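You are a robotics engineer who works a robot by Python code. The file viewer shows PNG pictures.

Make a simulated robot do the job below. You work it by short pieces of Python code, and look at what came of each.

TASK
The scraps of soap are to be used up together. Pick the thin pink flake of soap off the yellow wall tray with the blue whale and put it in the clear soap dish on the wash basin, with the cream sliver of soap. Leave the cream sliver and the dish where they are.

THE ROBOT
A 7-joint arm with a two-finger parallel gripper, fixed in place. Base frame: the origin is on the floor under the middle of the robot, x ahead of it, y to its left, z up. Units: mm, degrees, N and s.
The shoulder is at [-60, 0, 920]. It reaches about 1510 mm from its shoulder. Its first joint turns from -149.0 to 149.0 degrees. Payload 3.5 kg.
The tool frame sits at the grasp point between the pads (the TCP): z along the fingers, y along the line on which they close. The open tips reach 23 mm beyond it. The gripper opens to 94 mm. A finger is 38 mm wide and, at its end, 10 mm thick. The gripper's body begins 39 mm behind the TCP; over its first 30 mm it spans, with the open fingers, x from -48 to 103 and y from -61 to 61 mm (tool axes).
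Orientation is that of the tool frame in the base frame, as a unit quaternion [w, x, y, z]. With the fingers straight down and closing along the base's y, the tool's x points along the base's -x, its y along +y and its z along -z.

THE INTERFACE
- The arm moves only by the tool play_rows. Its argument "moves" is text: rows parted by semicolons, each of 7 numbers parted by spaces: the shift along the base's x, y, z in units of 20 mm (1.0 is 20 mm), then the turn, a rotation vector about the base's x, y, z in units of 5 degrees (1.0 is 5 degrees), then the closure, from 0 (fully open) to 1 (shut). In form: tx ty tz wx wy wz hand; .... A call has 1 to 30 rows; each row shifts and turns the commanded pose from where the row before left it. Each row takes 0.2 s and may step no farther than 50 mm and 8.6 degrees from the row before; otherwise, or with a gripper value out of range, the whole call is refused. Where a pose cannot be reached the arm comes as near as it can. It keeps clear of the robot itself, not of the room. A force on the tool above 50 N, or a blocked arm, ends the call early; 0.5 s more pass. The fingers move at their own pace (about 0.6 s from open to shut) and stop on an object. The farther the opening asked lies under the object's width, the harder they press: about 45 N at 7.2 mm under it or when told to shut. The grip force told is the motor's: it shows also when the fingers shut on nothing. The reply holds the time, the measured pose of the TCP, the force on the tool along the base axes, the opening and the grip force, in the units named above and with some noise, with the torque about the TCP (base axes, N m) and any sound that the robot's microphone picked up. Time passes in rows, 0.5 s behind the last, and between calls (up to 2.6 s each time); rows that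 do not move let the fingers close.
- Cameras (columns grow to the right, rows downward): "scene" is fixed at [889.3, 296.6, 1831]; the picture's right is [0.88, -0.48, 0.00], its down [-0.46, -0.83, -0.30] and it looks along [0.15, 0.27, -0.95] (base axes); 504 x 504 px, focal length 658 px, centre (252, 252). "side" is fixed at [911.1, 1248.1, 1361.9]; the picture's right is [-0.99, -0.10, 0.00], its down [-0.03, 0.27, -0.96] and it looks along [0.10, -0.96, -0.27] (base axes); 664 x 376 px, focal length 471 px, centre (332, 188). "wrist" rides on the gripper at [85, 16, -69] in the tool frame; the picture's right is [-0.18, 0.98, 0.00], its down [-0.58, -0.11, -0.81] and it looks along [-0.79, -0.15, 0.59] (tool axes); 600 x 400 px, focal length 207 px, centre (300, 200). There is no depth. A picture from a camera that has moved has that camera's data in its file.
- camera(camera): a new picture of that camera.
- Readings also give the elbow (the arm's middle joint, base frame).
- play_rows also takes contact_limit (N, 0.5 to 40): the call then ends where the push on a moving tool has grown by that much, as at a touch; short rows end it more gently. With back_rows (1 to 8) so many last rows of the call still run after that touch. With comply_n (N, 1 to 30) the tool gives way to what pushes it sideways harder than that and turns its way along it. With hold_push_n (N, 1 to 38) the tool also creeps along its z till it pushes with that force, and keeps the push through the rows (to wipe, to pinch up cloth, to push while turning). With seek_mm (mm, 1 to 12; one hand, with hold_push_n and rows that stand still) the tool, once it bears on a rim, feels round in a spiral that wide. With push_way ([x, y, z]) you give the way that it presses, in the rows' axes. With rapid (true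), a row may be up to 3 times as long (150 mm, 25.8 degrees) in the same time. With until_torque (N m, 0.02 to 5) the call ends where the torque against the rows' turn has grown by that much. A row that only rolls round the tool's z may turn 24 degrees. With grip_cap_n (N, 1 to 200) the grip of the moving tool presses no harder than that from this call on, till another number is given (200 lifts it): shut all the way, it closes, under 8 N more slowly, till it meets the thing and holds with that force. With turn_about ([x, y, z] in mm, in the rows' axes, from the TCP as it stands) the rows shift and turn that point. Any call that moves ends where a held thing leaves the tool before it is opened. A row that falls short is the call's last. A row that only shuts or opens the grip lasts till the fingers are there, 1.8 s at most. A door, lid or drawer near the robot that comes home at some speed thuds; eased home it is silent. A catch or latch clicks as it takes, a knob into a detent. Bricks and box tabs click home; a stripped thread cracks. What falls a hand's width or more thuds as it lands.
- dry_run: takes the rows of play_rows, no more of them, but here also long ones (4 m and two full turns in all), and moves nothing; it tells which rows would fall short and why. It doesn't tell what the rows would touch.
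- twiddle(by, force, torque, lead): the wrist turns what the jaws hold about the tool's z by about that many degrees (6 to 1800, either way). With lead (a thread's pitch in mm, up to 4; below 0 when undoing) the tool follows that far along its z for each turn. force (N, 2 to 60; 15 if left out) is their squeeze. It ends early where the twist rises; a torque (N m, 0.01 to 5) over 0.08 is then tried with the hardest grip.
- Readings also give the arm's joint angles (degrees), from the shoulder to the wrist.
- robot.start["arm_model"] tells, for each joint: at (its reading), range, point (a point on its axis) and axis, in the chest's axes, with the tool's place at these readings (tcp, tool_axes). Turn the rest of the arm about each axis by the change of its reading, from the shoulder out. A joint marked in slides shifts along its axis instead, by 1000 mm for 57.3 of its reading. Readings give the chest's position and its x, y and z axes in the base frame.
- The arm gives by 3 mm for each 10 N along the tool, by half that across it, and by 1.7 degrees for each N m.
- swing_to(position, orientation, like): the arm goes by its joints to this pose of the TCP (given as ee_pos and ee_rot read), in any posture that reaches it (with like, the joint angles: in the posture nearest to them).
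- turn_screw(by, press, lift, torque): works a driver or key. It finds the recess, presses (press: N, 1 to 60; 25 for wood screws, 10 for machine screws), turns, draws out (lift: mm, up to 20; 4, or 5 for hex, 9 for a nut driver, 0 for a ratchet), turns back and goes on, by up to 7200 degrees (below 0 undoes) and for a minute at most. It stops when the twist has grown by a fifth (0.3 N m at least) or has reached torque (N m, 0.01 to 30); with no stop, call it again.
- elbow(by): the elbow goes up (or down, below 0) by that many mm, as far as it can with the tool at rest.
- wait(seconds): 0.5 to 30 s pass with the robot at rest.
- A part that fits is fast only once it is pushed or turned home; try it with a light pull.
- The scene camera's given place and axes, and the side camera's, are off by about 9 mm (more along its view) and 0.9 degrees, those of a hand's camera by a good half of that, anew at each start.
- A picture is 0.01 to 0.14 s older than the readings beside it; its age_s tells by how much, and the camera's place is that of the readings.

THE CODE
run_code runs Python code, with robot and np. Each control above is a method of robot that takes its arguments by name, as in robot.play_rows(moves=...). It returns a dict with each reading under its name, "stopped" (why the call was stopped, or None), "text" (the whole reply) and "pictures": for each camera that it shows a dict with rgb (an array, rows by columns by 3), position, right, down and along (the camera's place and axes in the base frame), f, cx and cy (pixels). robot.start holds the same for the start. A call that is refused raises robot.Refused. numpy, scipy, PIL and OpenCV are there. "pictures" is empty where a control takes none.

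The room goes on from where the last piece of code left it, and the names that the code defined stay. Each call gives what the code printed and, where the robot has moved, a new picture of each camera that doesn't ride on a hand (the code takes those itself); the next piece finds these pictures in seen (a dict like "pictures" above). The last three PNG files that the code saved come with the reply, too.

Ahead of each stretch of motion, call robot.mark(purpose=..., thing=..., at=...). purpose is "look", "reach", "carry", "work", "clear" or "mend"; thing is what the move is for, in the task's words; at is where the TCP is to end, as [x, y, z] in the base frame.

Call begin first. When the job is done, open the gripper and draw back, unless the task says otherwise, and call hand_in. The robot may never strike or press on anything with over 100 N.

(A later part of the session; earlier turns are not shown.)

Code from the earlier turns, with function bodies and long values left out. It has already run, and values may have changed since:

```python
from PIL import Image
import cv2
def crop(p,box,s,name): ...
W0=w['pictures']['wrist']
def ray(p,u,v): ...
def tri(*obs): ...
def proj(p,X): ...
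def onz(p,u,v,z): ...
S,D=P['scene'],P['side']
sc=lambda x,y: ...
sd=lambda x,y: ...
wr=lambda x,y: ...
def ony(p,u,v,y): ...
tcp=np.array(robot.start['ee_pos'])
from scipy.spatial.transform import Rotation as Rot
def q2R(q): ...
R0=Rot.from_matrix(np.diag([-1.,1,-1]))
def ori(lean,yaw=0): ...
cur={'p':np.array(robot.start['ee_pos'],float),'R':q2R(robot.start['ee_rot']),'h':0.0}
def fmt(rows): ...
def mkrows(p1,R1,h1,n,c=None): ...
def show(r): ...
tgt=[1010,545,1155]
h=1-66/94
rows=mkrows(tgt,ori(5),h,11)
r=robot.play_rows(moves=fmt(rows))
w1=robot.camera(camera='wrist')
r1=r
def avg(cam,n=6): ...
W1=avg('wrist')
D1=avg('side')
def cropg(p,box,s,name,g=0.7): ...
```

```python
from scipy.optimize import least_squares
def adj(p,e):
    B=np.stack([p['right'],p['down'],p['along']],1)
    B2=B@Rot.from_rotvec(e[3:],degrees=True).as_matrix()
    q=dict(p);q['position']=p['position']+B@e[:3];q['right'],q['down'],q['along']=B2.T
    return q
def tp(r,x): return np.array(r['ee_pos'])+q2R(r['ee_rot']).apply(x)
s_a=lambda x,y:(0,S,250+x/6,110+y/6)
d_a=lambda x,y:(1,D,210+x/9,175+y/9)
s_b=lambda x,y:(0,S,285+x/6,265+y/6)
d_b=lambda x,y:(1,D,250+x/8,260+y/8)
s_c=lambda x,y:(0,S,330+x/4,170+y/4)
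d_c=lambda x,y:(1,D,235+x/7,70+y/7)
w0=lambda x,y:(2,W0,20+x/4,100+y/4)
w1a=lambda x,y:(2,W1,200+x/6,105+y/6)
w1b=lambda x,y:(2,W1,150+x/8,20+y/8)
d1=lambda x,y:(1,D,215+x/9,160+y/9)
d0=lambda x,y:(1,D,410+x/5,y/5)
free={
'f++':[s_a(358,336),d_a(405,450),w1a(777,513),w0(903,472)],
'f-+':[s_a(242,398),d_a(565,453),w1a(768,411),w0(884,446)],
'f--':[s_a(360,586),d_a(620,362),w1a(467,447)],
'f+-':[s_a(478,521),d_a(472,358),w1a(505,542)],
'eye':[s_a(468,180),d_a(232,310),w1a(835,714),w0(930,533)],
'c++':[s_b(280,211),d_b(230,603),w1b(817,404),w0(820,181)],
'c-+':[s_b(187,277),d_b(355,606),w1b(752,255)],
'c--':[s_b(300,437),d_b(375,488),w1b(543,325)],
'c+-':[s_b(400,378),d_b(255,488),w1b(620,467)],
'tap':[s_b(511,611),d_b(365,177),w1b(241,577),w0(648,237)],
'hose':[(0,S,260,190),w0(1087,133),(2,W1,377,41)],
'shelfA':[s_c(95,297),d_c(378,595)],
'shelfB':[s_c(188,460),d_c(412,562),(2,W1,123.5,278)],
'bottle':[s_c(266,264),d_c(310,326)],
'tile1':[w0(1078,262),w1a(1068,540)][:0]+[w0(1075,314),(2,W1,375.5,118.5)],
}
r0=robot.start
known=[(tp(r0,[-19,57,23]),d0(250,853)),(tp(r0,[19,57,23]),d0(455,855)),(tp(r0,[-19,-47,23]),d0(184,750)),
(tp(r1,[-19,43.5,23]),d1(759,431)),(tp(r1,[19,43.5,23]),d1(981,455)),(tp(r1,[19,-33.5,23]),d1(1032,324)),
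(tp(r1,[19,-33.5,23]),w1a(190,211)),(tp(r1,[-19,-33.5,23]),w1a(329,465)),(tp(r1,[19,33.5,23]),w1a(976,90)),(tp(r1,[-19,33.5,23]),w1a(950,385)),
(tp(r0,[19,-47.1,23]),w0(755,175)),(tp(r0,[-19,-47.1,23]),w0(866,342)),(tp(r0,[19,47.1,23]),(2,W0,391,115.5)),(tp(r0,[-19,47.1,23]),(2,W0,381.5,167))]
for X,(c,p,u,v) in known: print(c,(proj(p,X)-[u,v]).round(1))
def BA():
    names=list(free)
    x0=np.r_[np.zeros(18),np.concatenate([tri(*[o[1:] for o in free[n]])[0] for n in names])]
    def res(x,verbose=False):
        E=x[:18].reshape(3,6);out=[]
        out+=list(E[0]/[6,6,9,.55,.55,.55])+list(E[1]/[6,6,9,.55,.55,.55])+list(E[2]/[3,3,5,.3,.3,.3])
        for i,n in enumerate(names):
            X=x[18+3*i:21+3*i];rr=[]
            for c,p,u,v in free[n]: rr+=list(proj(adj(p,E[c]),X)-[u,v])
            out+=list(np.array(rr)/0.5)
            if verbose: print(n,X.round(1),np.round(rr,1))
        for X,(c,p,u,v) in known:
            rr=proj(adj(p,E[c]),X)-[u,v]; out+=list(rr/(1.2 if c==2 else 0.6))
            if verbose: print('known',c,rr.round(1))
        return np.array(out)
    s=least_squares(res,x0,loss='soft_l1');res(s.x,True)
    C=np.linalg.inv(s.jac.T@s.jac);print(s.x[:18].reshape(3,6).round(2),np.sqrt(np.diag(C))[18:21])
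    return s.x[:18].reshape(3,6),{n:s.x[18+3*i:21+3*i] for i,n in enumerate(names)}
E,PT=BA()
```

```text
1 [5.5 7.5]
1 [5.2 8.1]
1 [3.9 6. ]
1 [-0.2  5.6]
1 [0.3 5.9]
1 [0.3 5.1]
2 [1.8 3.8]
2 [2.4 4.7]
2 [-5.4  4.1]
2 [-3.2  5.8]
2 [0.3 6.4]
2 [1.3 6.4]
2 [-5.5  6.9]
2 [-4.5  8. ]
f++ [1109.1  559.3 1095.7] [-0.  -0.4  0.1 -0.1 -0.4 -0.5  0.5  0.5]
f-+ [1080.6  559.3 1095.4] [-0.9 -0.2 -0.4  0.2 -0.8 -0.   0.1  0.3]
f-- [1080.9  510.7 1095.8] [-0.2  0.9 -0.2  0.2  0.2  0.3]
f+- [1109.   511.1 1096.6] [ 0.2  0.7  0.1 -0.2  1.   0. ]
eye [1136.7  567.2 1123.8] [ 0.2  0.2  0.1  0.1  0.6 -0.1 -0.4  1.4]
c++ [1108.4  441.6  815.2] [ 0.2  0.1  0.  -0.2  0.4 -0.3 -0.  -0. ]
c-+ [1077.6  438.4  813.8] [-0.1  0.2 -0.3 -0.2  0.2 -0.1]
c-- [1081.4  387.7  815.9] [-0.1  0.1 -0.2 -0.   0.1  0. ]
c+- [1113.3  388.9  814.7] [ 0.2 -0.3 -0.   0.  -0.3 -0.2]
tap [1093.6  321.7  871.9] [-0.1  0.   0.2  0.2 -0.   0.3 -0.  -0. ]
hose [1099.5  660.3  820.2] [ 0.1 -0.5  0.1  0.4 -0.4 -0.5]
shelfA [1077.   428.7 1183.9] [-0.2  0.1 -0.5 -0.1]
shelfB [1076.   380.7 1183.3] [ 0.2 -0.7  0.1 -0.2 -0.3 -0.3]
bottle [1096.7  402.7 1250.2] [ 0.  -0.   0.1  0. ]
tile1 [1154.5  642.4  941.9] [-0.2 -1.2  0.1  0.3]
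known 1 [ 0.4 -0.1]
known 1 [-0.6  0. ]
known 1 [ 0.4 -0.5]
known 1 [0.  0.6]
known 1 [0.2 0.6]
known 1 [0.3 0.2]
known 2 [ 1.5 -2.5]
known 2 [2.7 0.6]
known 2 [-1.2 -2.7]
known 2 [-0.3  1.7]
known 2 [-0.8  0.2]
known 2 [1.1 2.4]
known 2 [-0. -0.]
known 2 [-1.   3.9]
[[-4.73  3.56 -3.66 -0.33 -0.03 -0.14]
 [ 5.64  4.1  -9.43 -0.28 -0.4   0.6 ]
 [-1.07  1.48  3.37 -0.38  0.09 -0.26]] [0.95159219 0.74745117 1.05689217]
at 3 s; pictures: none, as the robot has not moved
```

```python
def go(tgt,R,h,n,**k):
    r=robot.play_rows(moves=fmt(mkrows(tgt,R,h,n)),**k); cur.update(p=np.array(tgt,float),R=R,h=h); return r
tgt=[1093,535,1124]
robot.mark(purpose='reach',thing='thin pink flake of soap',at=[1093,535,1116])
r2=go(tgt,ori(1),cur['h'],8);show(r2)
W2=avg('wrist');D2=avg('side')
cropg(W2,(200,85,400,220),6,'a.png')
cropg(D2,(190,50,350,260),5,'b.png')
cropg(D2,(215,160,345,255),9,'c.png')
for n in ['f++','f-+','f--','f+-']: print(n,((proj(adj(W2,E[2]),PT[n])-[200,85])*6).round())
```

```text
time_s: 5.1
ee_pos: [1094.0, 535.0, 1126.2]
ee_rot: [0.008, 0.0, 1.0, 0.002]
force: [0.6, 0.6, -0.7]
wrist_torque: [0.0, 0.02, -0.03]
opening: 67.1
finger_force: 0.1
joint angles: [-24.8, 106.7, 22.4, 22.5, -0.2, -105.7, 24.8]
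elbow: [1006.8, 493.1, 1271.3]
joints allow a turn about the tool's z of: [140.0, -190.0]
chest position: [-60.0, 0.3, 918.8]
chest axes: [[1.0, 0.0, -0.0001], [0.0, 1.0, -0.0011], [0.0001, 0.0011, 1.0]]
f++ [856. 440.]
f-+ [850. 203.]
f-- [329. 292.]
f+- [421. 502.]
at 5 s; pictures: scene, side, a.png, b.png, c.png
```

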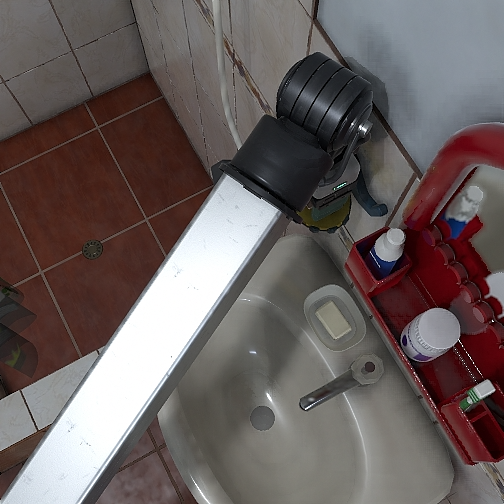

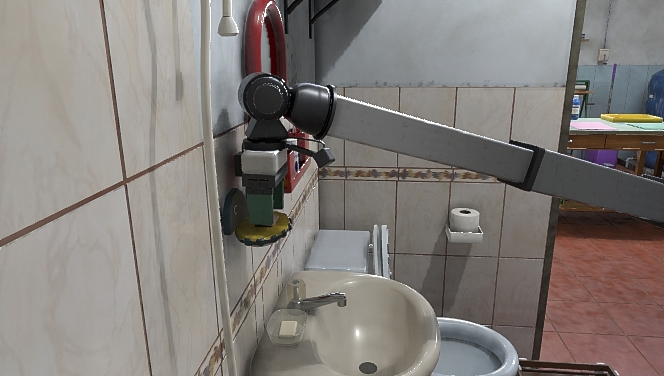

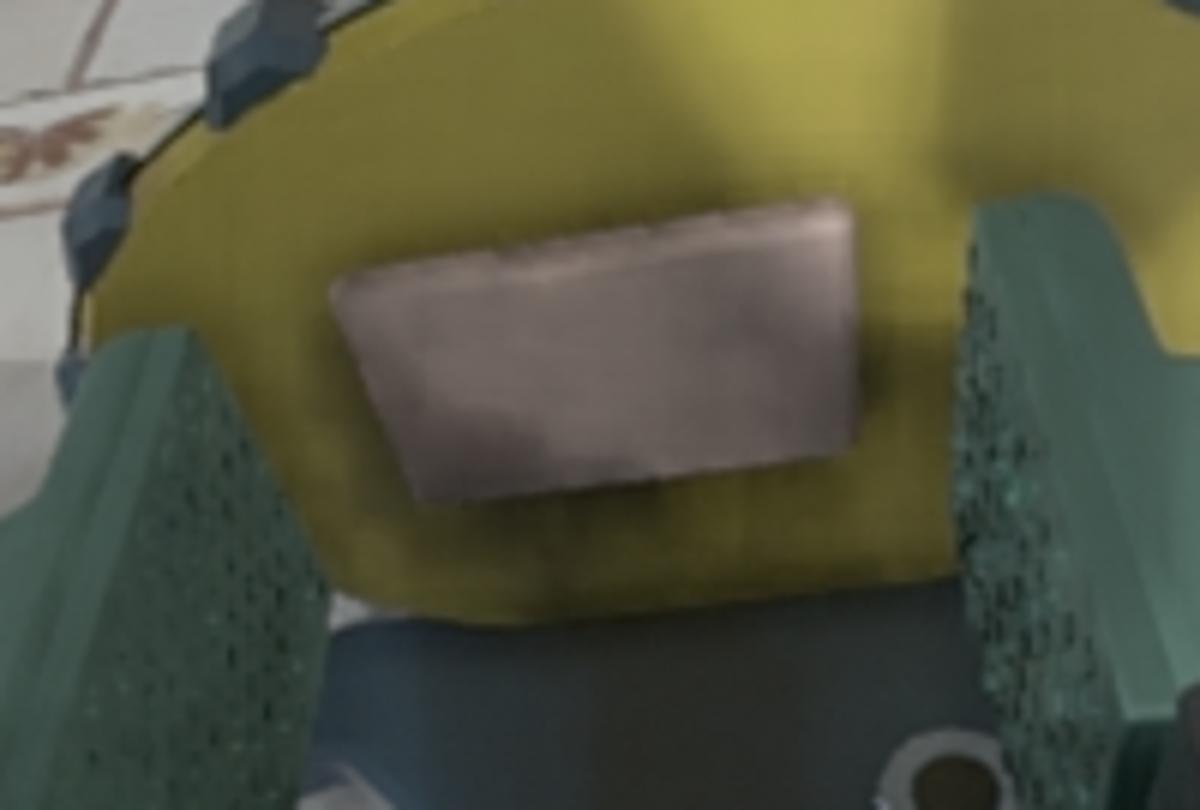

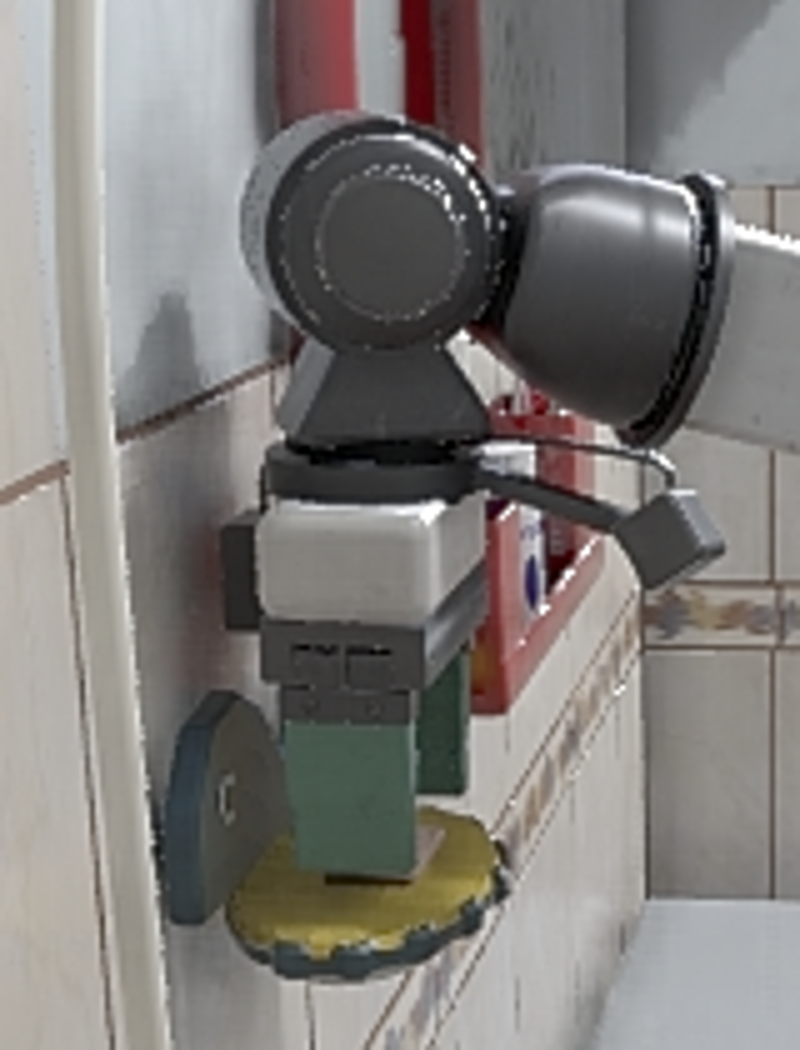

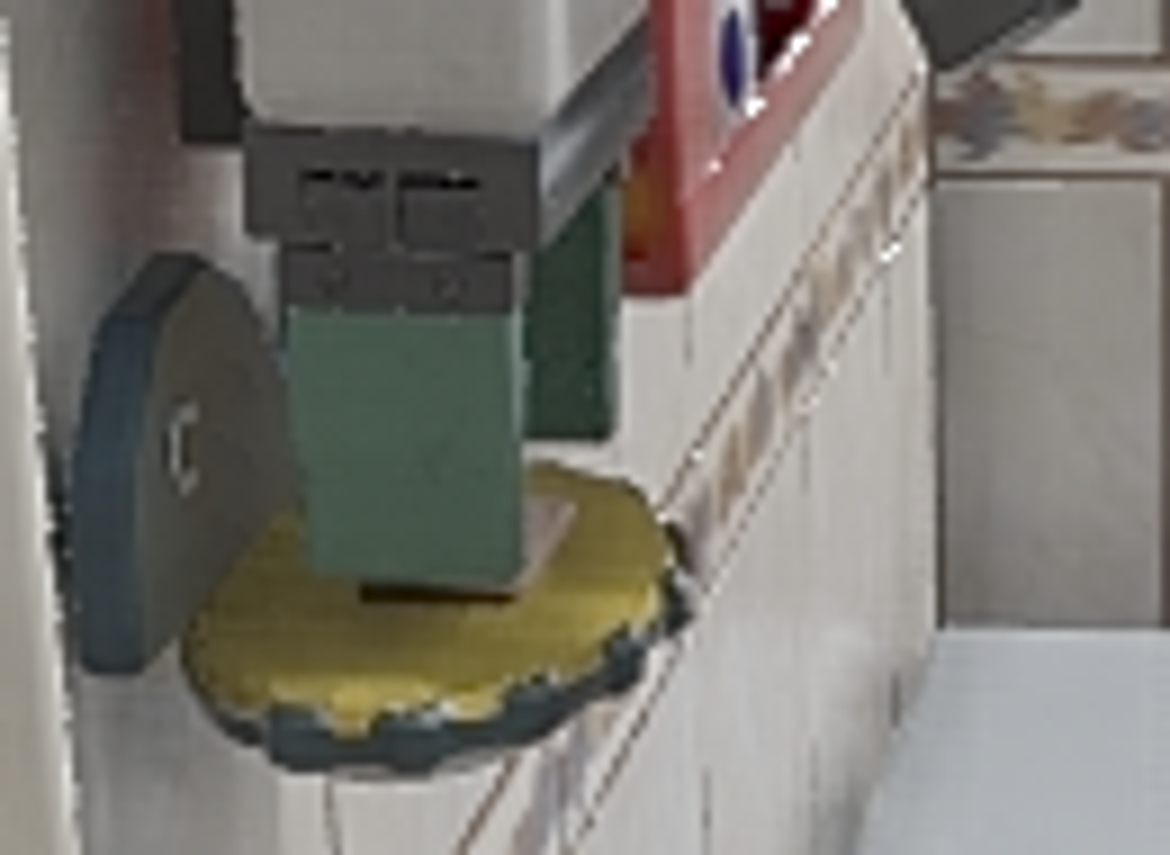

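```python
h=cur['h']
steps=[2.5,2.5,1.5,1]+[0.5]*12
robot.mark(purpose='reach',thing='thin pink flake of soap',at=[1094,535,1116])
r3=robot.play_rows(moves=fmt([[0,0,-s/20,0,0,0,h] for s in steps]),contact_limit=2.5);show(r3)
W3=avg('wrist');D3=avg('side')
cropg(W3,(200,85,400,220),6,'a.png')
cropg(D3,(215,160,345,255),9,'c.png')
```

```text
time_s: 8.6
ee_pos: [1094.0, 535.7, 1114.2]
ee_rot: [0.007, 0.0, 1.0, 0.001]
force: [-1.5, 0.2, 1.3]
wrist_torque: [-0.04, 0.05, -0.06]
opening: 67.0
finger_force: 0.0
joint angles: [-24.8, 106.2, 22.3, 22.4, -0.2, -105.3, 24.8]
elbow: [1002.4, 492.3, 1260.9]
joints allow a turn about the tool's z of: [140.0, -190.0]
chest position: [-60.0, 0.3, 918.8]
chest axes: [[1.0, 0.0, 0.0], [0.0, 1.0, -0.0011], [0.0, 0.0011, 1.0]]
stopped in row 15: the force on the tool changed by as much as was asked; the commanded pose now lies on the row's line, as far along as the tool got
at 9 s; pictures: scene, side, a.png, c.png
```

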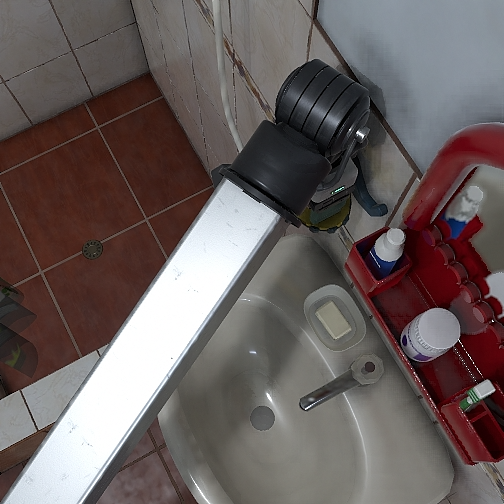

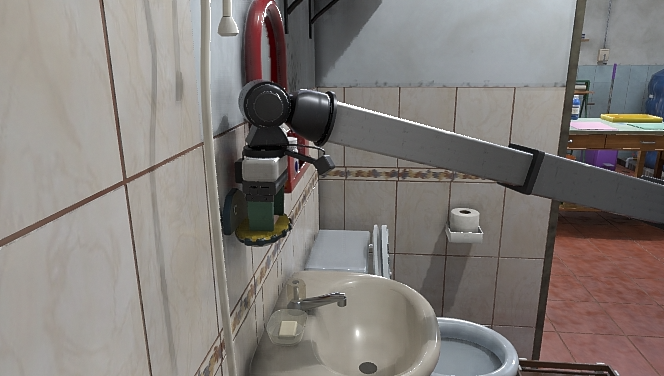

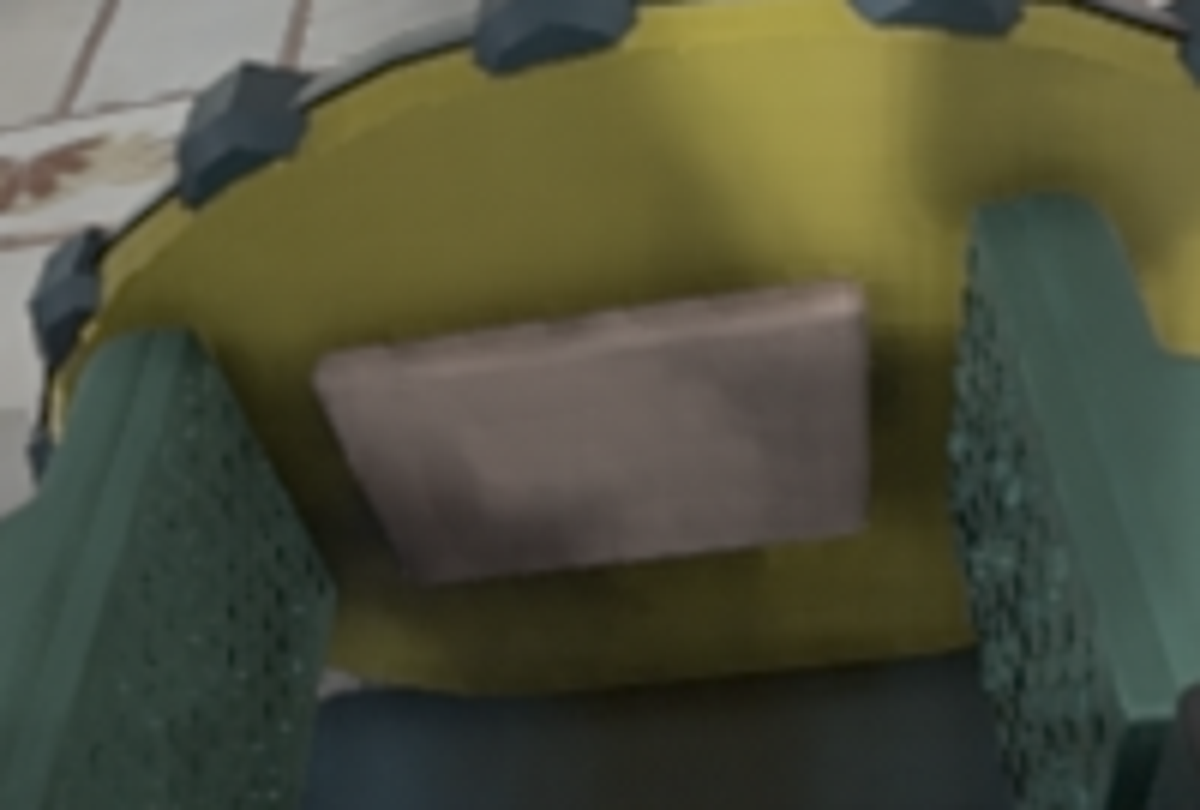

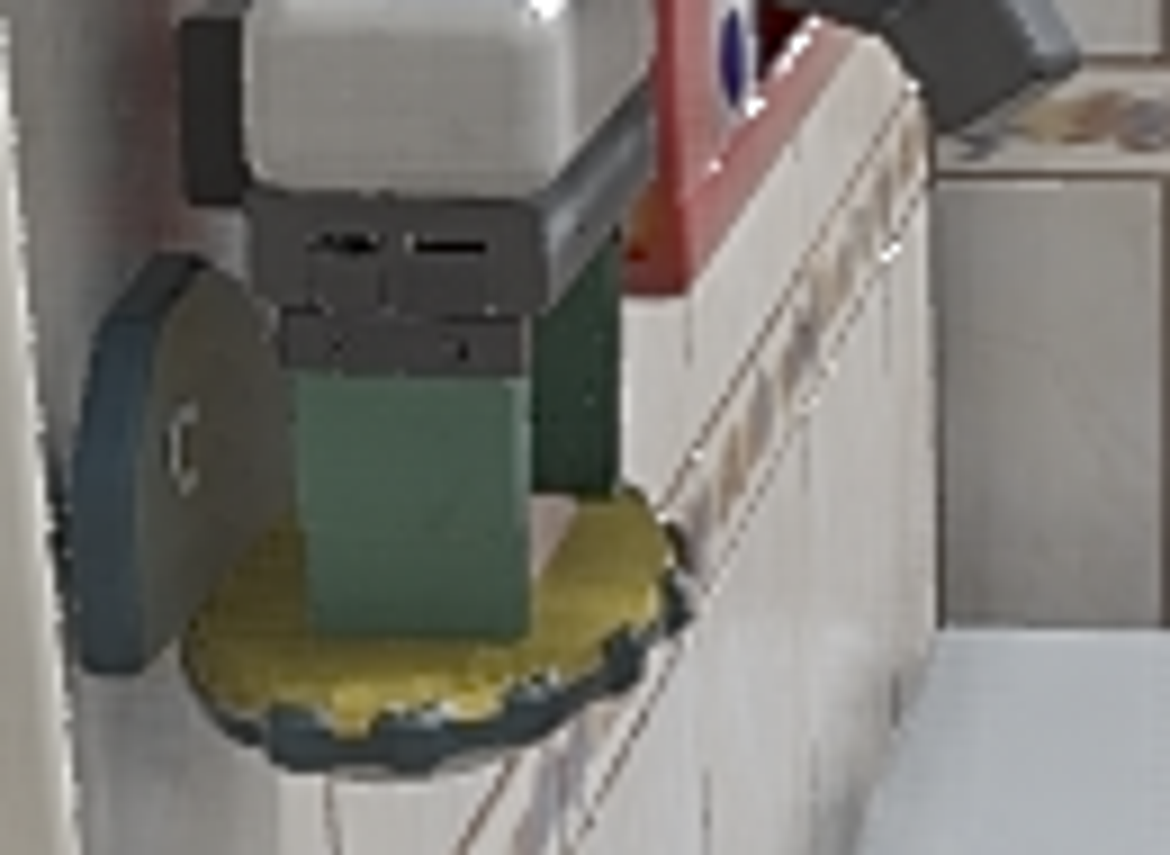

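```python
robot.mark(purpose='reach',thing='thin pink flake of soap',at=[1094,535.7,1114.5])
rows=[[0,0,0.3/20,0,0,0,0.40],[0,0,0,0,0,0,0.5],[0,0,0,0,0,0,0.6],[0,0,0,0,0,0,1],[0,0,0,0,0,0,1],[0,0,0,0,0,0,1]]
r4=robot.play_rows(moves=fmt(rows),grip_cap_n=10);show(r4)
W4=avg('wrist');D4=avg('side')
cropg(W4,(200,85,400,220),6,'a.png')
cropg(D4,(215,160,345,255),9,'c.png')
```

```text
time_s: 11.2
ee_pos: [1093.9, 533.5, 1117.4]
ee_rot: [0.009, 0.001, 1.0, -0.001]
force: [-0.3, 0.7, 0.7]
mean force: [-0.26, 0.11, 1.11]
wrist_torque: [-0.02, 0.04, 0.02]
opening: 49.4
finger_force: 12.1
joint angles: [-24.9, 106.2, 22.3, 22.4, -0.4, -105.3, 24.8]
elbow: [1005.3, 489.1, 1262.5]
joints allow a turn about the tool's z of: [140.0, -190.0]
chest position: [-60.0, 0.3, 918.8]
chest axes: [[1.0, 0.0, 0.0], [0.0, 1.0, -0.0011], [0.0, 0.0011, 1.0]]
at 11 s; pictures: scene, side, a.png, c.png
```

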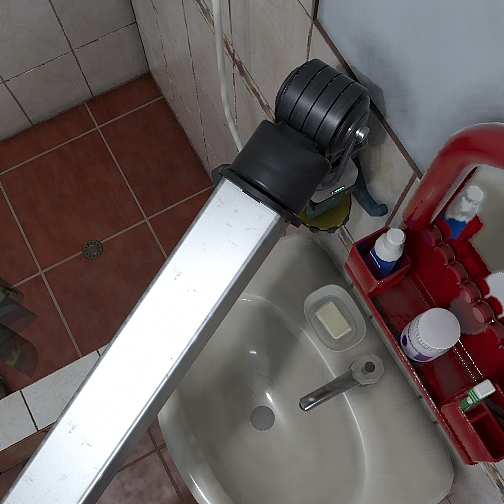

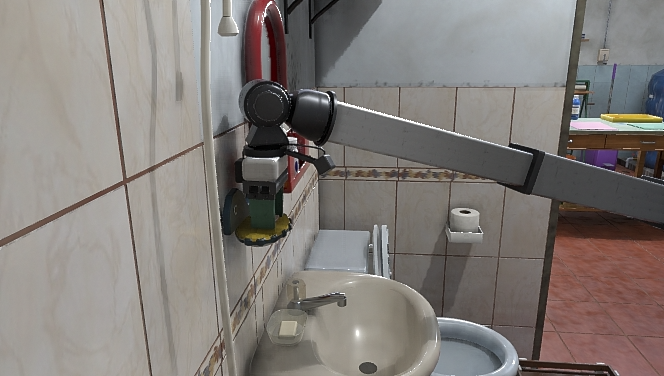

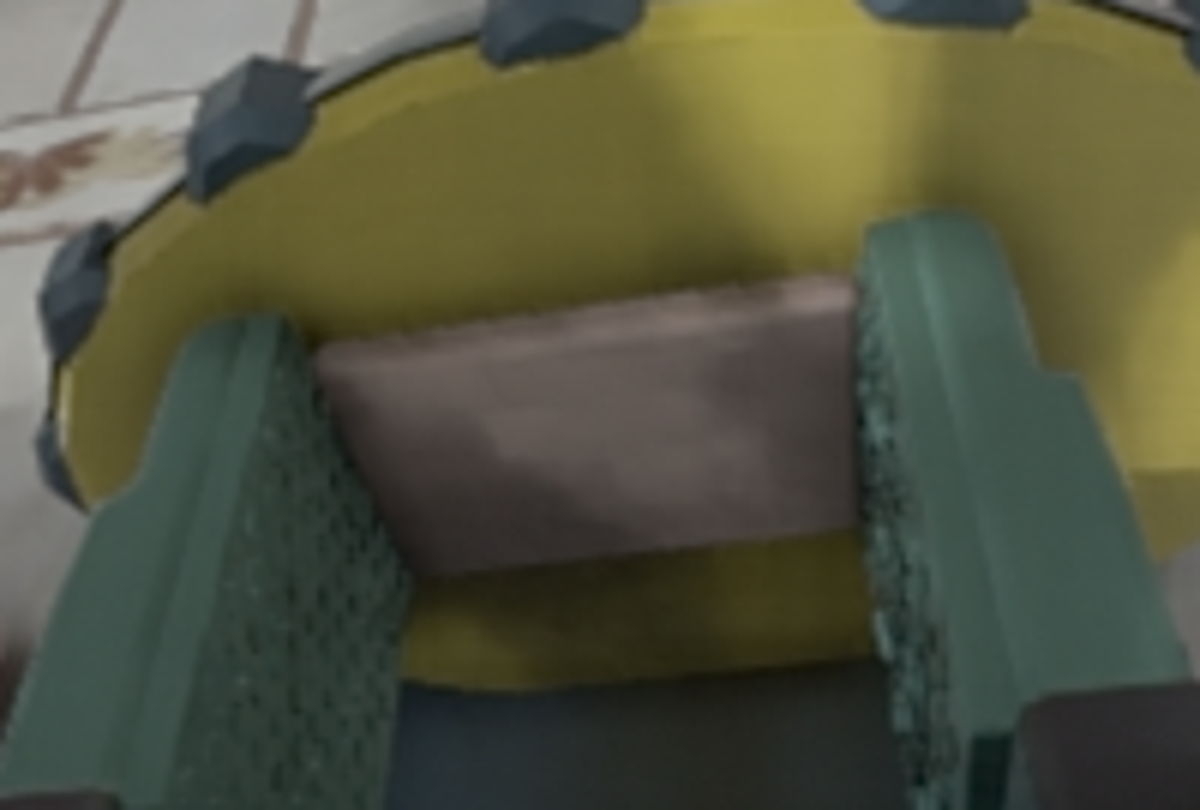

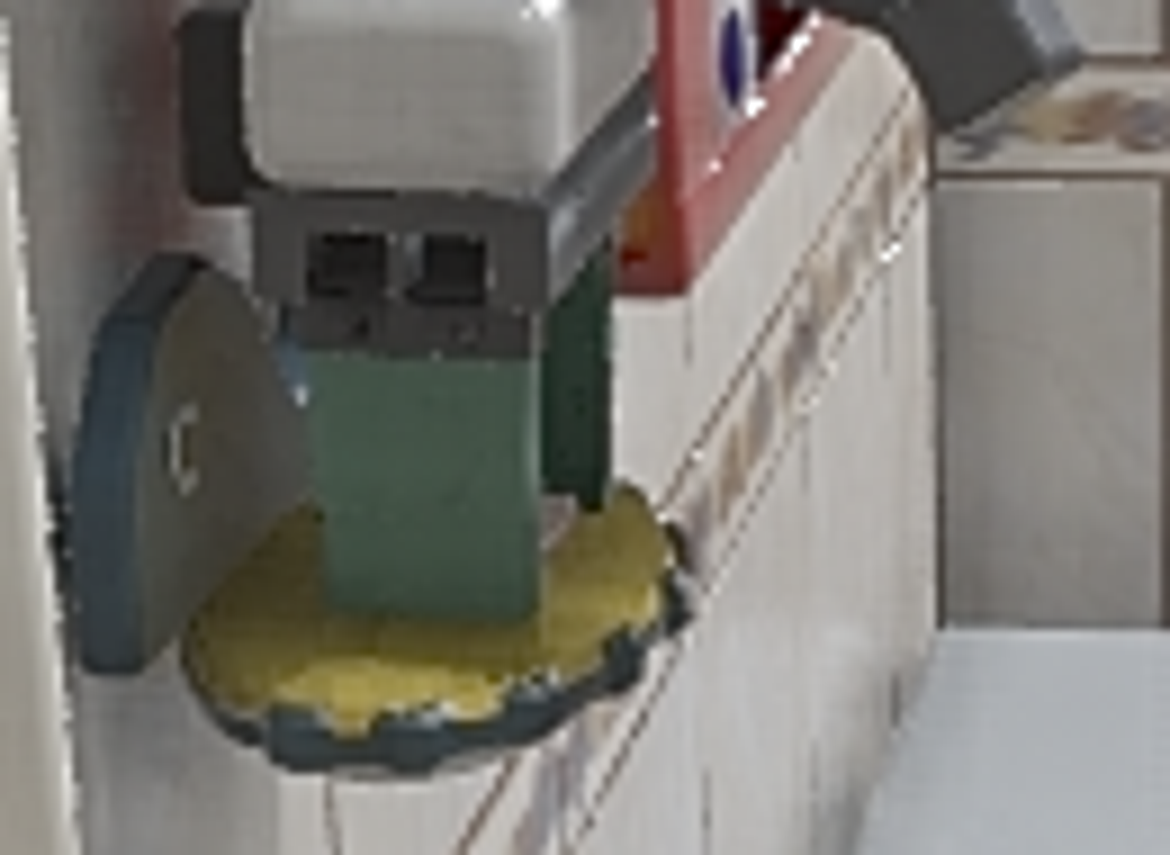

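```python
Sa,Da,W1a,W0a=adj(S,E[0]),adj(D,E[1]),adj(W1,E[2]),adj(W0,E[2])
def onx(p,u,v,x):
    o,d=ray(p,u,v);return o+d*(x-o[0])/d[0]
rimS=[(285,117),(340,138),(400,200),(450,280),(484,360),(480,425),(430,480),(370,512),(310,521),(250,503),(190,425),(140,335),(118,250),(135,195),(200,145)]
im=Image.fromarray(D['rgb'].astype(np.uint8)).crop((250,290,330,360)).resize((960,840),Image.BICUBIC);im=np.array(im)
for z,c in [(830,(255,0,0)),(838,(0,255,0)),(846,(0,0,255))]:
    pts=np.array([onz(Sa,285+x/6,265+y/6,z) for x,y in rimS]);print(z,pts.min(0).round(),pts.max(0).round())
    for X in pts:
        u=(proj(Da,X)-[250,290])*12;cv2.circle(im,(int(u[0]),int(u[1])),3,c,-1)
Image.fromarray(im).save('a.png')
print('frame bottom',[onx(W1a,u,v,x).round() for u,v in [(83,208),(180,198)] for x in (1130,1152)])
print('frame bottom W0',[onx(W0a,20+415/4,100+502/4,x).round() for x in (1130,1152)])
print('shelf bottom front',ony(Da,215+685/9,160+295/9,429).round())
print('hook',[ony(Da,215+495/9,160+418/9,y).round() for y in (420,400,360)])
print('frame side',ony(Da,215+400/9,160+470/9,429).round())
print('tray',[onz(Sa,250+x/6,110+y/6,1092).round() for x,y in [(165,560),(255,660),(380,735),(490,738),(585,670),(108,430)]])
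cropg(W4,(0,0,600,400),2,'b.png')
cropg(W1,(0,160,220,300),5,'c.png')
```

```text
830 [1056.  361.  830.] [1134.  465.  830.]
838 [1054.  360.  838.] [1132.  464.  838.]
846 [1053.  360.  846.] [1130.  462.  846.]
frame bottom [array([1130.,  196., 1067.]), array([1152.,  158., 1051.]), array([1130.,  357., 1069.]), array([1152.,  336., 1053.])]
frame bottom W0 [array([1130.,  195., 1068.]), array([1152.,  164., 1054.])]
shelf bottom front [1075.  429. 1112.]
hook [array([1119.,  420., 1081.]), array([1124.,  400., 1075.]), array([1134.,  360., 1061.])]
frame side [1137.  429. 1072.]
tray [array([1051.,  536., 1092.]), array([1056.,  509., 1092.]), array([1070.,  483., 1092.]), array([1089.,  472., 1092.]), array([1113.,  476., 1092.]), array([1055.,  567., 1092.])]
at 11 s; pictures: a.png, b.png, c.png
```

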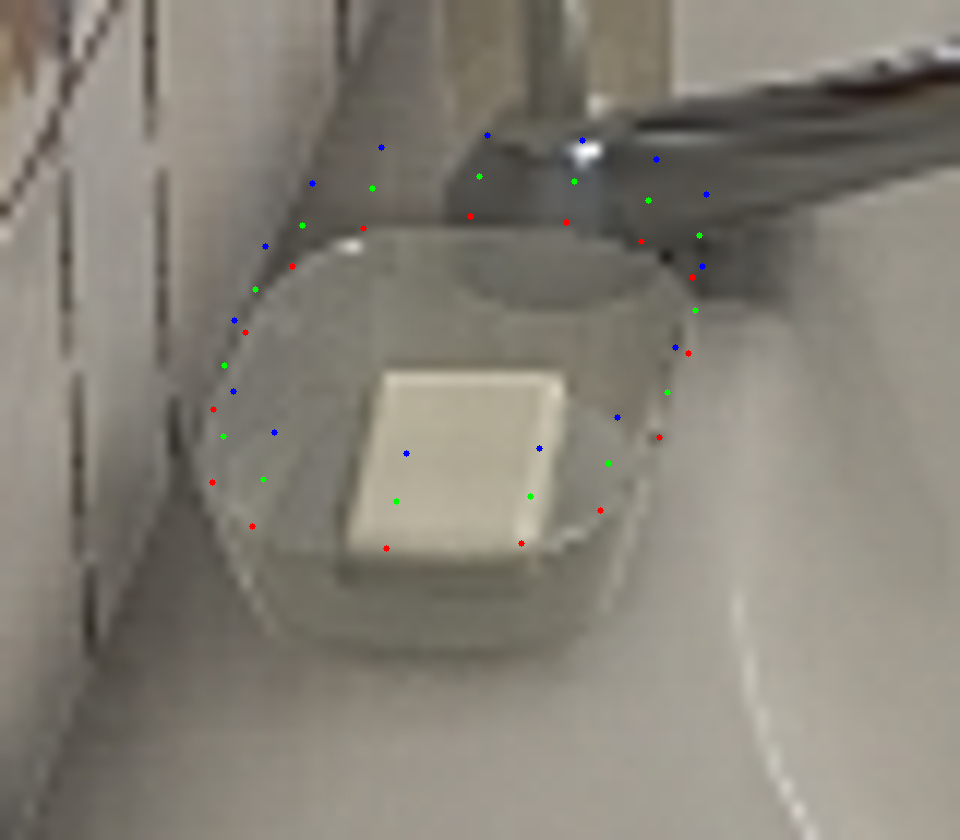

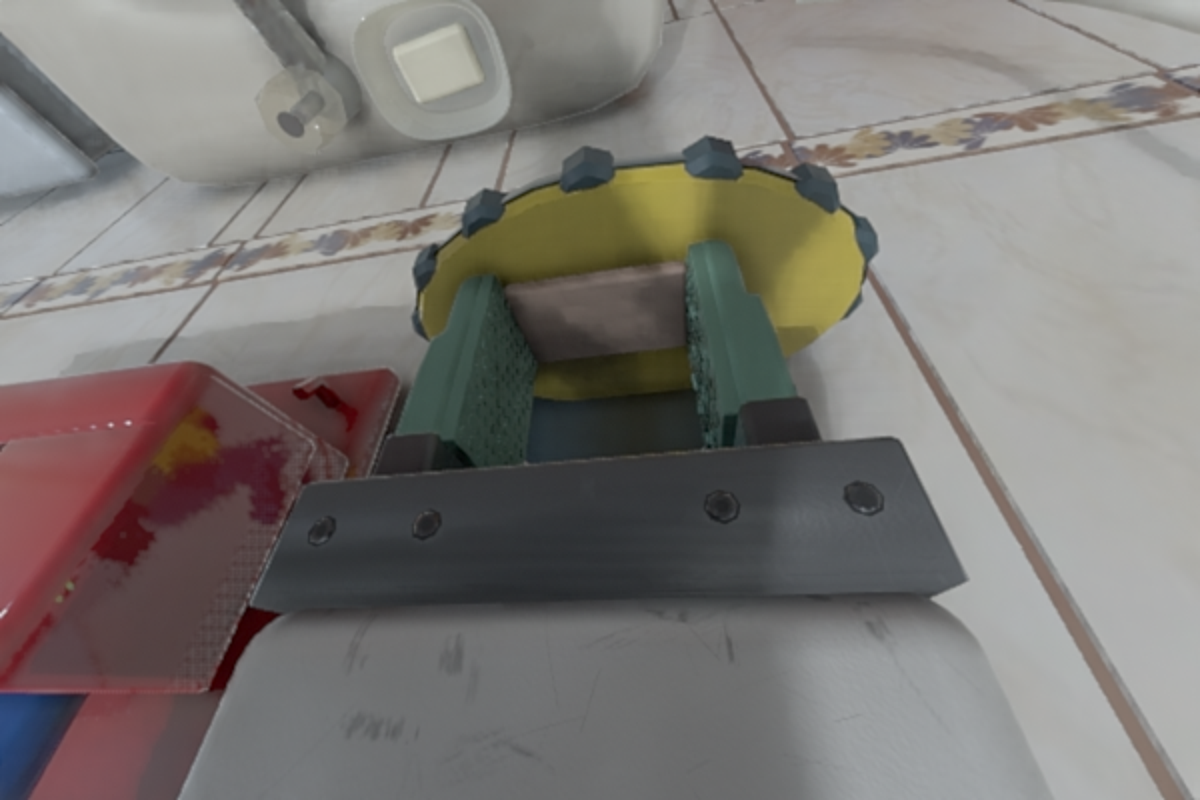

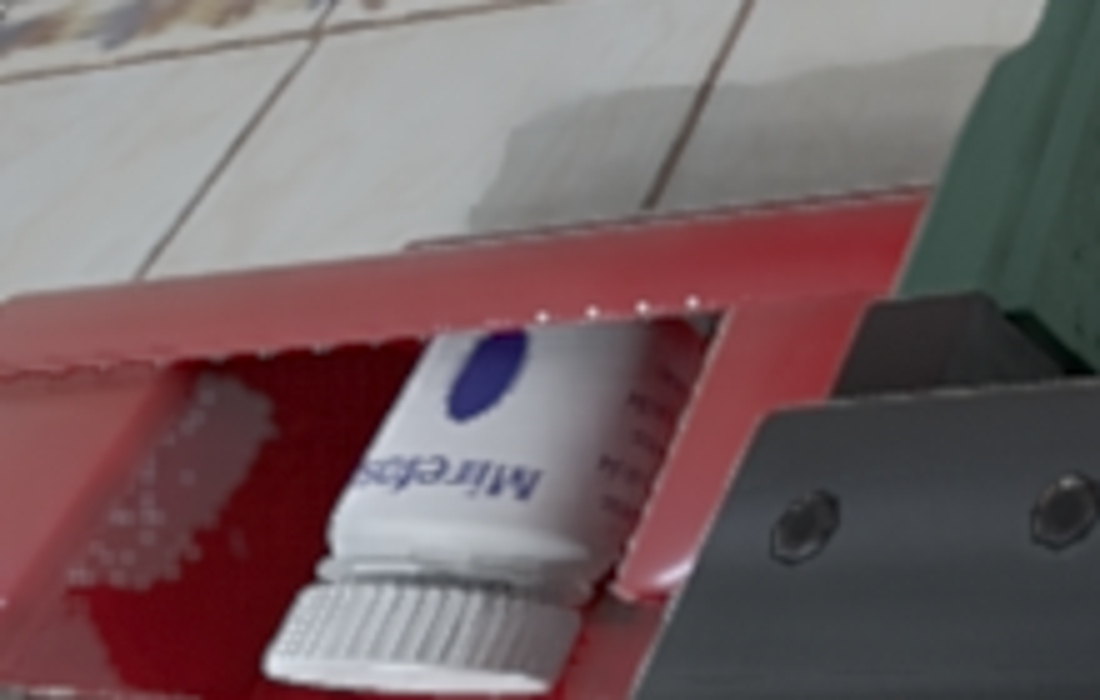

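```python
cur.update(p=np.array([1094,535,1115.]),R=ori(1),h=1.0)
robot.mark(purpose='carry',thing='thin pink flake of soap',at=[1088,535,1133])
r5=go([1088,535,1133],ori(2),1.0,4);show(r5)
W5=avg('wrist');D5=avg('side')
cropg(W5,(200,85,400,220),6,'a.png')
cropg(D5,(215,160,345,255),9,'c.png')
from scipy.interpolate import PchipInterpolator
def spline(wps,n):
    wps=np.array(wps,float);d=np.r_[0,np.cumsum(np.linalg.norm(np.diff(wps[:,:3],axis=0),axis=1))]
    t=np.linspace(0,1,n+1);s=t*t*(3-2*t)
    return PchipInterpolator(d,wps)(s*d[-1])
def prows(pp,h):
    return [list((b[:3]-a[:3])/20)+list((ori(*b[3:5])*ori(*a[3:5]).inv()).as_rotvec(degrees=True)/5)+[h] for a,b in zip(pp[:-1],pp[1:])]
def bx(lo,hi,k=7): return np.stack(np.meshgrid(*[np.linspace(a,b,k) for a,b in zip(lo,hi)]),-1).reshape(-1,3)
hand=np.vstack([bx([-19,-42,-39],[19,42,23]),bx([-26,-61,-110],[26,61,-39]),bx([-48,-25,-85],[-26,25,-42]),bx([70,0,-100],[105,35,-62]),bx([-38,-38,-140],[38,38,-105]),bx([-50,-50,-209],[50,50,-135])])
obs={'tray':([1050,470,1078],[1152,600,1094]),'shelf':([1072,200,1110],[1152,432,1300]),'hooks':([1110,200,1072],[1152,432,1112]),'frame':([1130,190,1055],[1152,435,1500]),'wall':([1150,0,0],[1200,900,2000]),'tap':([1068,298,800],[1118,346,876]),'spout':([975,310,800],[1093,338,858]),'dish':([1055,360,800],[1135,466,829])}
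def clear(pp):
    out={k:1e9 for k in obs}
    for q in pp:
        X=q[:3]+ori(*q[3:5]).apply(hand)
        for k,(lo,hi) in obs.items(): out[k]=min(out[k],round(float(np.linalg.norm(np.maximum(0,np.maximum(np.array(lo)-X,X-np.array(hi))),axis=1).min()),1))
    return out
wps=[[1088,535,1133,2,0],[1005,522,1133,7,0.5],[975,470,1030,11,2],[1005,425,905,12,4],[1090,414,866,8,4.5]]
print(clear(spline(wps,200)))
rows=prows(spline(wps,22),1.0);print(np.linalg.norm(np.array(rows)[:,:3],axis=1).max()*20,robot.dry_run(moves=fmt(rows))['text'])
```

```text
time_s: 12.4
ee_pos: [1087.7, 534.3, 1134.1]
ee_rot: [0.015, 0.001, 1.0, 0.001]
force: [-0.7, 1.2, 0.1]
wrist_torque: [-0.01, -0.01, 0.01]
opening: 49.4
finger_force: 12.2
joint angles: [-25.0, 107.1, 22.2, 22.4, -0.6, -105.4, 24.9]
elbow: [993.9, 492.4, 1278.7]
joints allow a turn about the tool's z of: [140.0, -190.0]
chest position: [-60.0, 0.3, 918.8]
chest axes: [[1.0, 0.0, 0.0], [0.0, 1.0, -0.0011], [0.0, 0.0011, 1.0]]
{'tray': 1.8, 'shelf': 19.8, 'hooks': 0.0, 'frame': 12.3, 'wall': 15.5, 'tap': 24.6, 'spout': 32.8, 'dish': 11.6}
35.93220900279189 every row is in reach
at 12 s; pictures: scene, side, a.png, c.png
```

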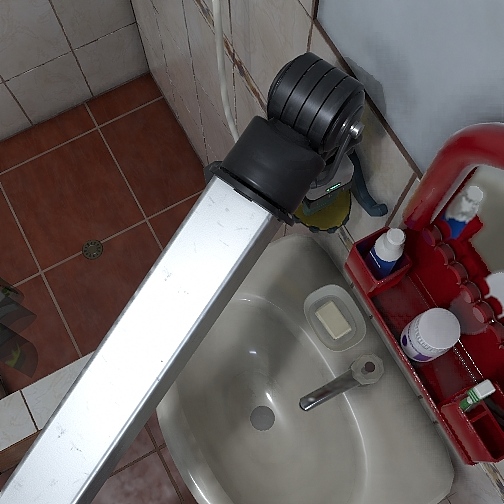

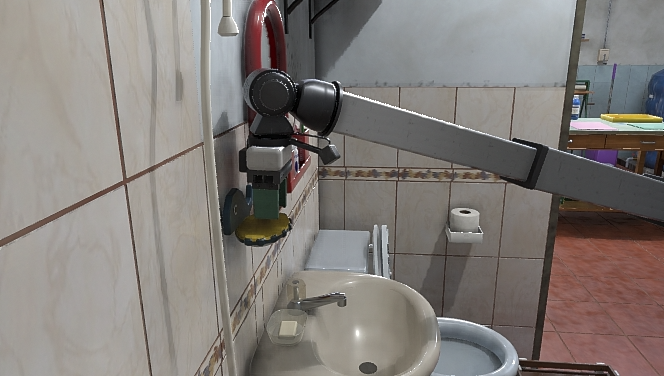

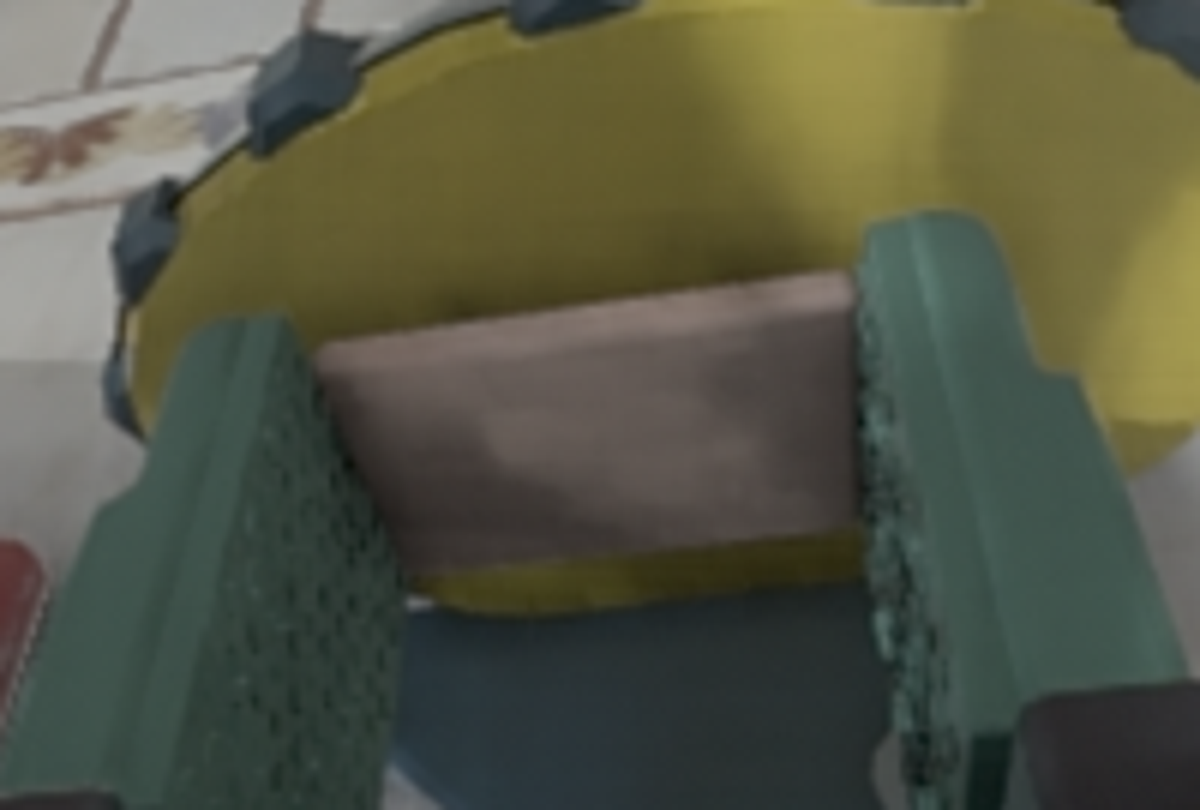

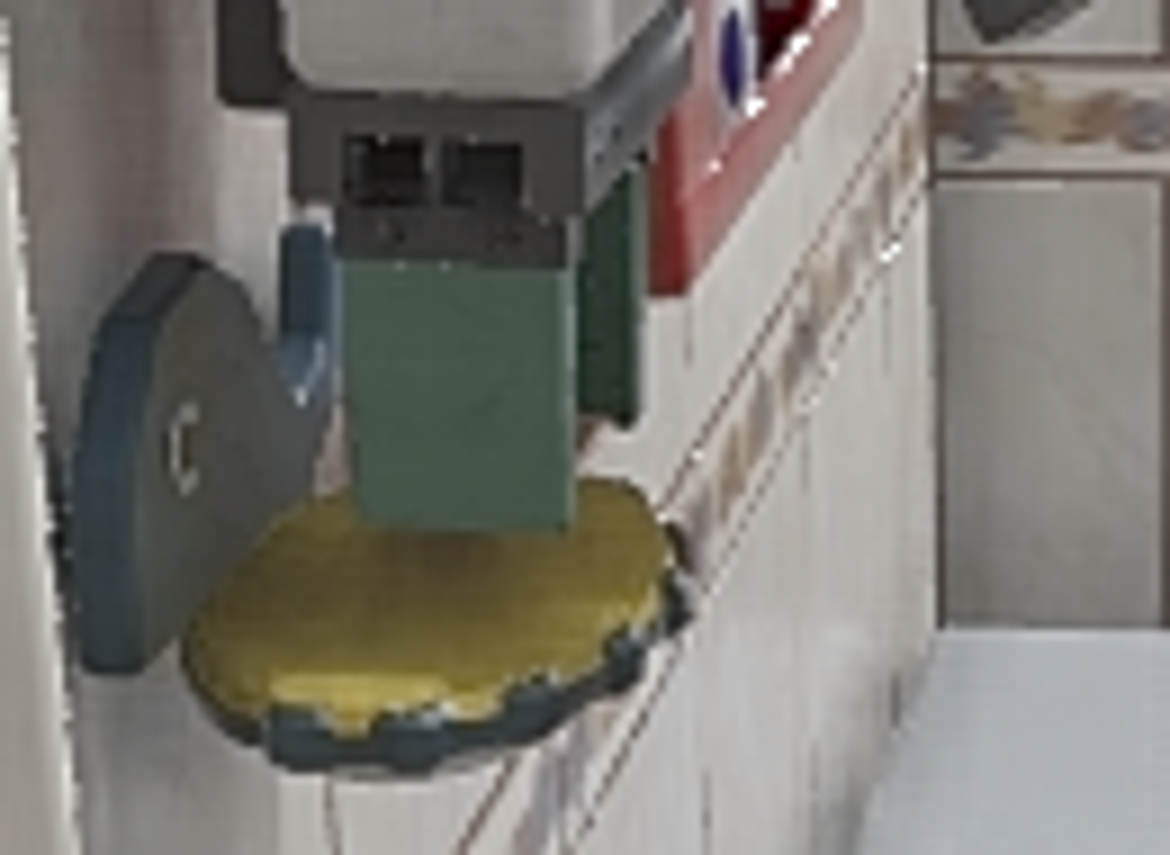

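```python
wps=[[1088,535,1133,2,0],[1005,520,1133,7,0.5],[975,455,1030,12,2],[1003,416,905,15,4],[1087,413,867,15,4.5]]
c=clear(spline(wps,200));print(c)
rows=prows(spline(wps,22),1.0);t=robot.dry_run(moves=fmt(rows))['text'];print(t)
if min(c.values())>9 and 'every row' in t:
    robot.mark(purpose='carry',thing='thin pink flake of soap',at=[1087,413,867])
    r6=robot.play_rows(moves=fmt(rows));show(r6)
    cur.update(p=np.array(wps[-1][:3],float),R=ori(*wps[-1][3:]))
    W6=avg('wrist');D6=avg('side')
    cropg(W6,(150,30,450,240),4,'a.png',1)
    cropg(D6,(220,180,400,360),6,'c.png')
    for n in ['c++','c-+','c--','c+-','tap']: print(n,((proj(adj(W6,E[2]),PT[n])-[150,30])*4).round())
```

```text
{'tray': 7.1, 'shelf': 25.0, 'hooks': 21.8, 'frame': 36.4, 'wall': 15.5, 'tap': 23.5, 'spout': 31.8, 'dish': 10.9}
every row is in reach
at 12 s; pictures: scene, side
```

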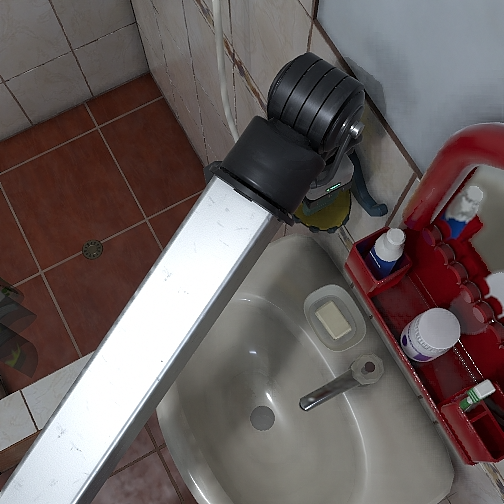

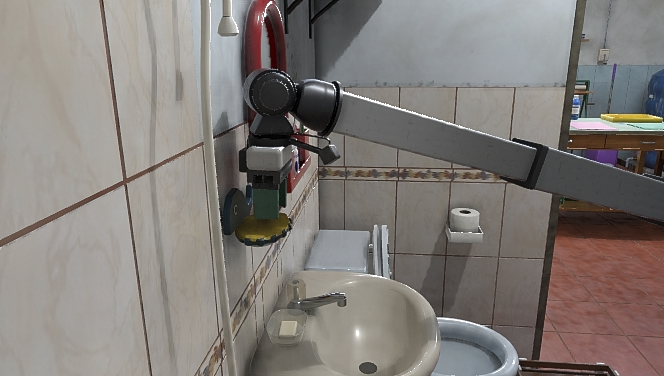

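```python
from scipy.spatial import cKDTree
a=np.linspace(0,2*np.pi,90)
tr=cKDTree([[1096+45*k*np.cos(t),536+65*k*np.sin(t),z] for t in a for k in np.linspace(.1,1,10) for z in (1078,1086,1094)])
dmin=min(tr.query(q[:3]+ori(*q[3:5]).apply(hand))[0].min() for q in spline(wps,200));print(dmin)
if dmin>12:
    robot.mark(purpose='carry',thing='thin pink flake of soap',at=[1087,413,867])
    r6=robot.play_rows(moves=fmt(rows));show(r6)
    cur.update(p=np.array(wps[-1][:3],float),R=ori(*wps[-1][3:]))
    W6=avg('wrist');D6=avg('side')
    cropg(W6,(150,30,450,240),4,'a.png',1)
    cropg(D6,(220,180,400,360),6,'c.png')
    for n in ['c++','c-+','c--','c+-','tap']: print(n,((proj(adj(W6,E[2]),PT[n])-[150,30])*4).round())
```

```text
13.390467130797937
time_s: 17.2
ee_pos: [1086.4, 410.6, 867.7]
ee_rot: [0.128, -0.04, 0.991, 0.007]
force: [-0.2, -0.2, -0.5]
wrist_torque: [0.01, 0.01, 0.03]
opening: 49.4
finger_force: 12.4
joint angles: [-20.3, 95.6, 18.3, 18.4, -3.9, -81.2, 15.7]
elbow: [950.8, 374.2, 1025.7]
joints allow a turn about the tool's z of: [150.0, -180.0]
chest position: [-60.0, 0.1, 918.8]
chest axes: [[1.0, 0.0, 0.0], [0.0, 1.0, -0.0009], [0.0, 0.0009, 1.0]]
c++ [772. 397.]
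c-+ [769. 245.]
c-- [426. 315.]
c+- [482. 441.]
tap [-10. 729.]
at 17 s; pictures: scene, side, a.png, c.png
```

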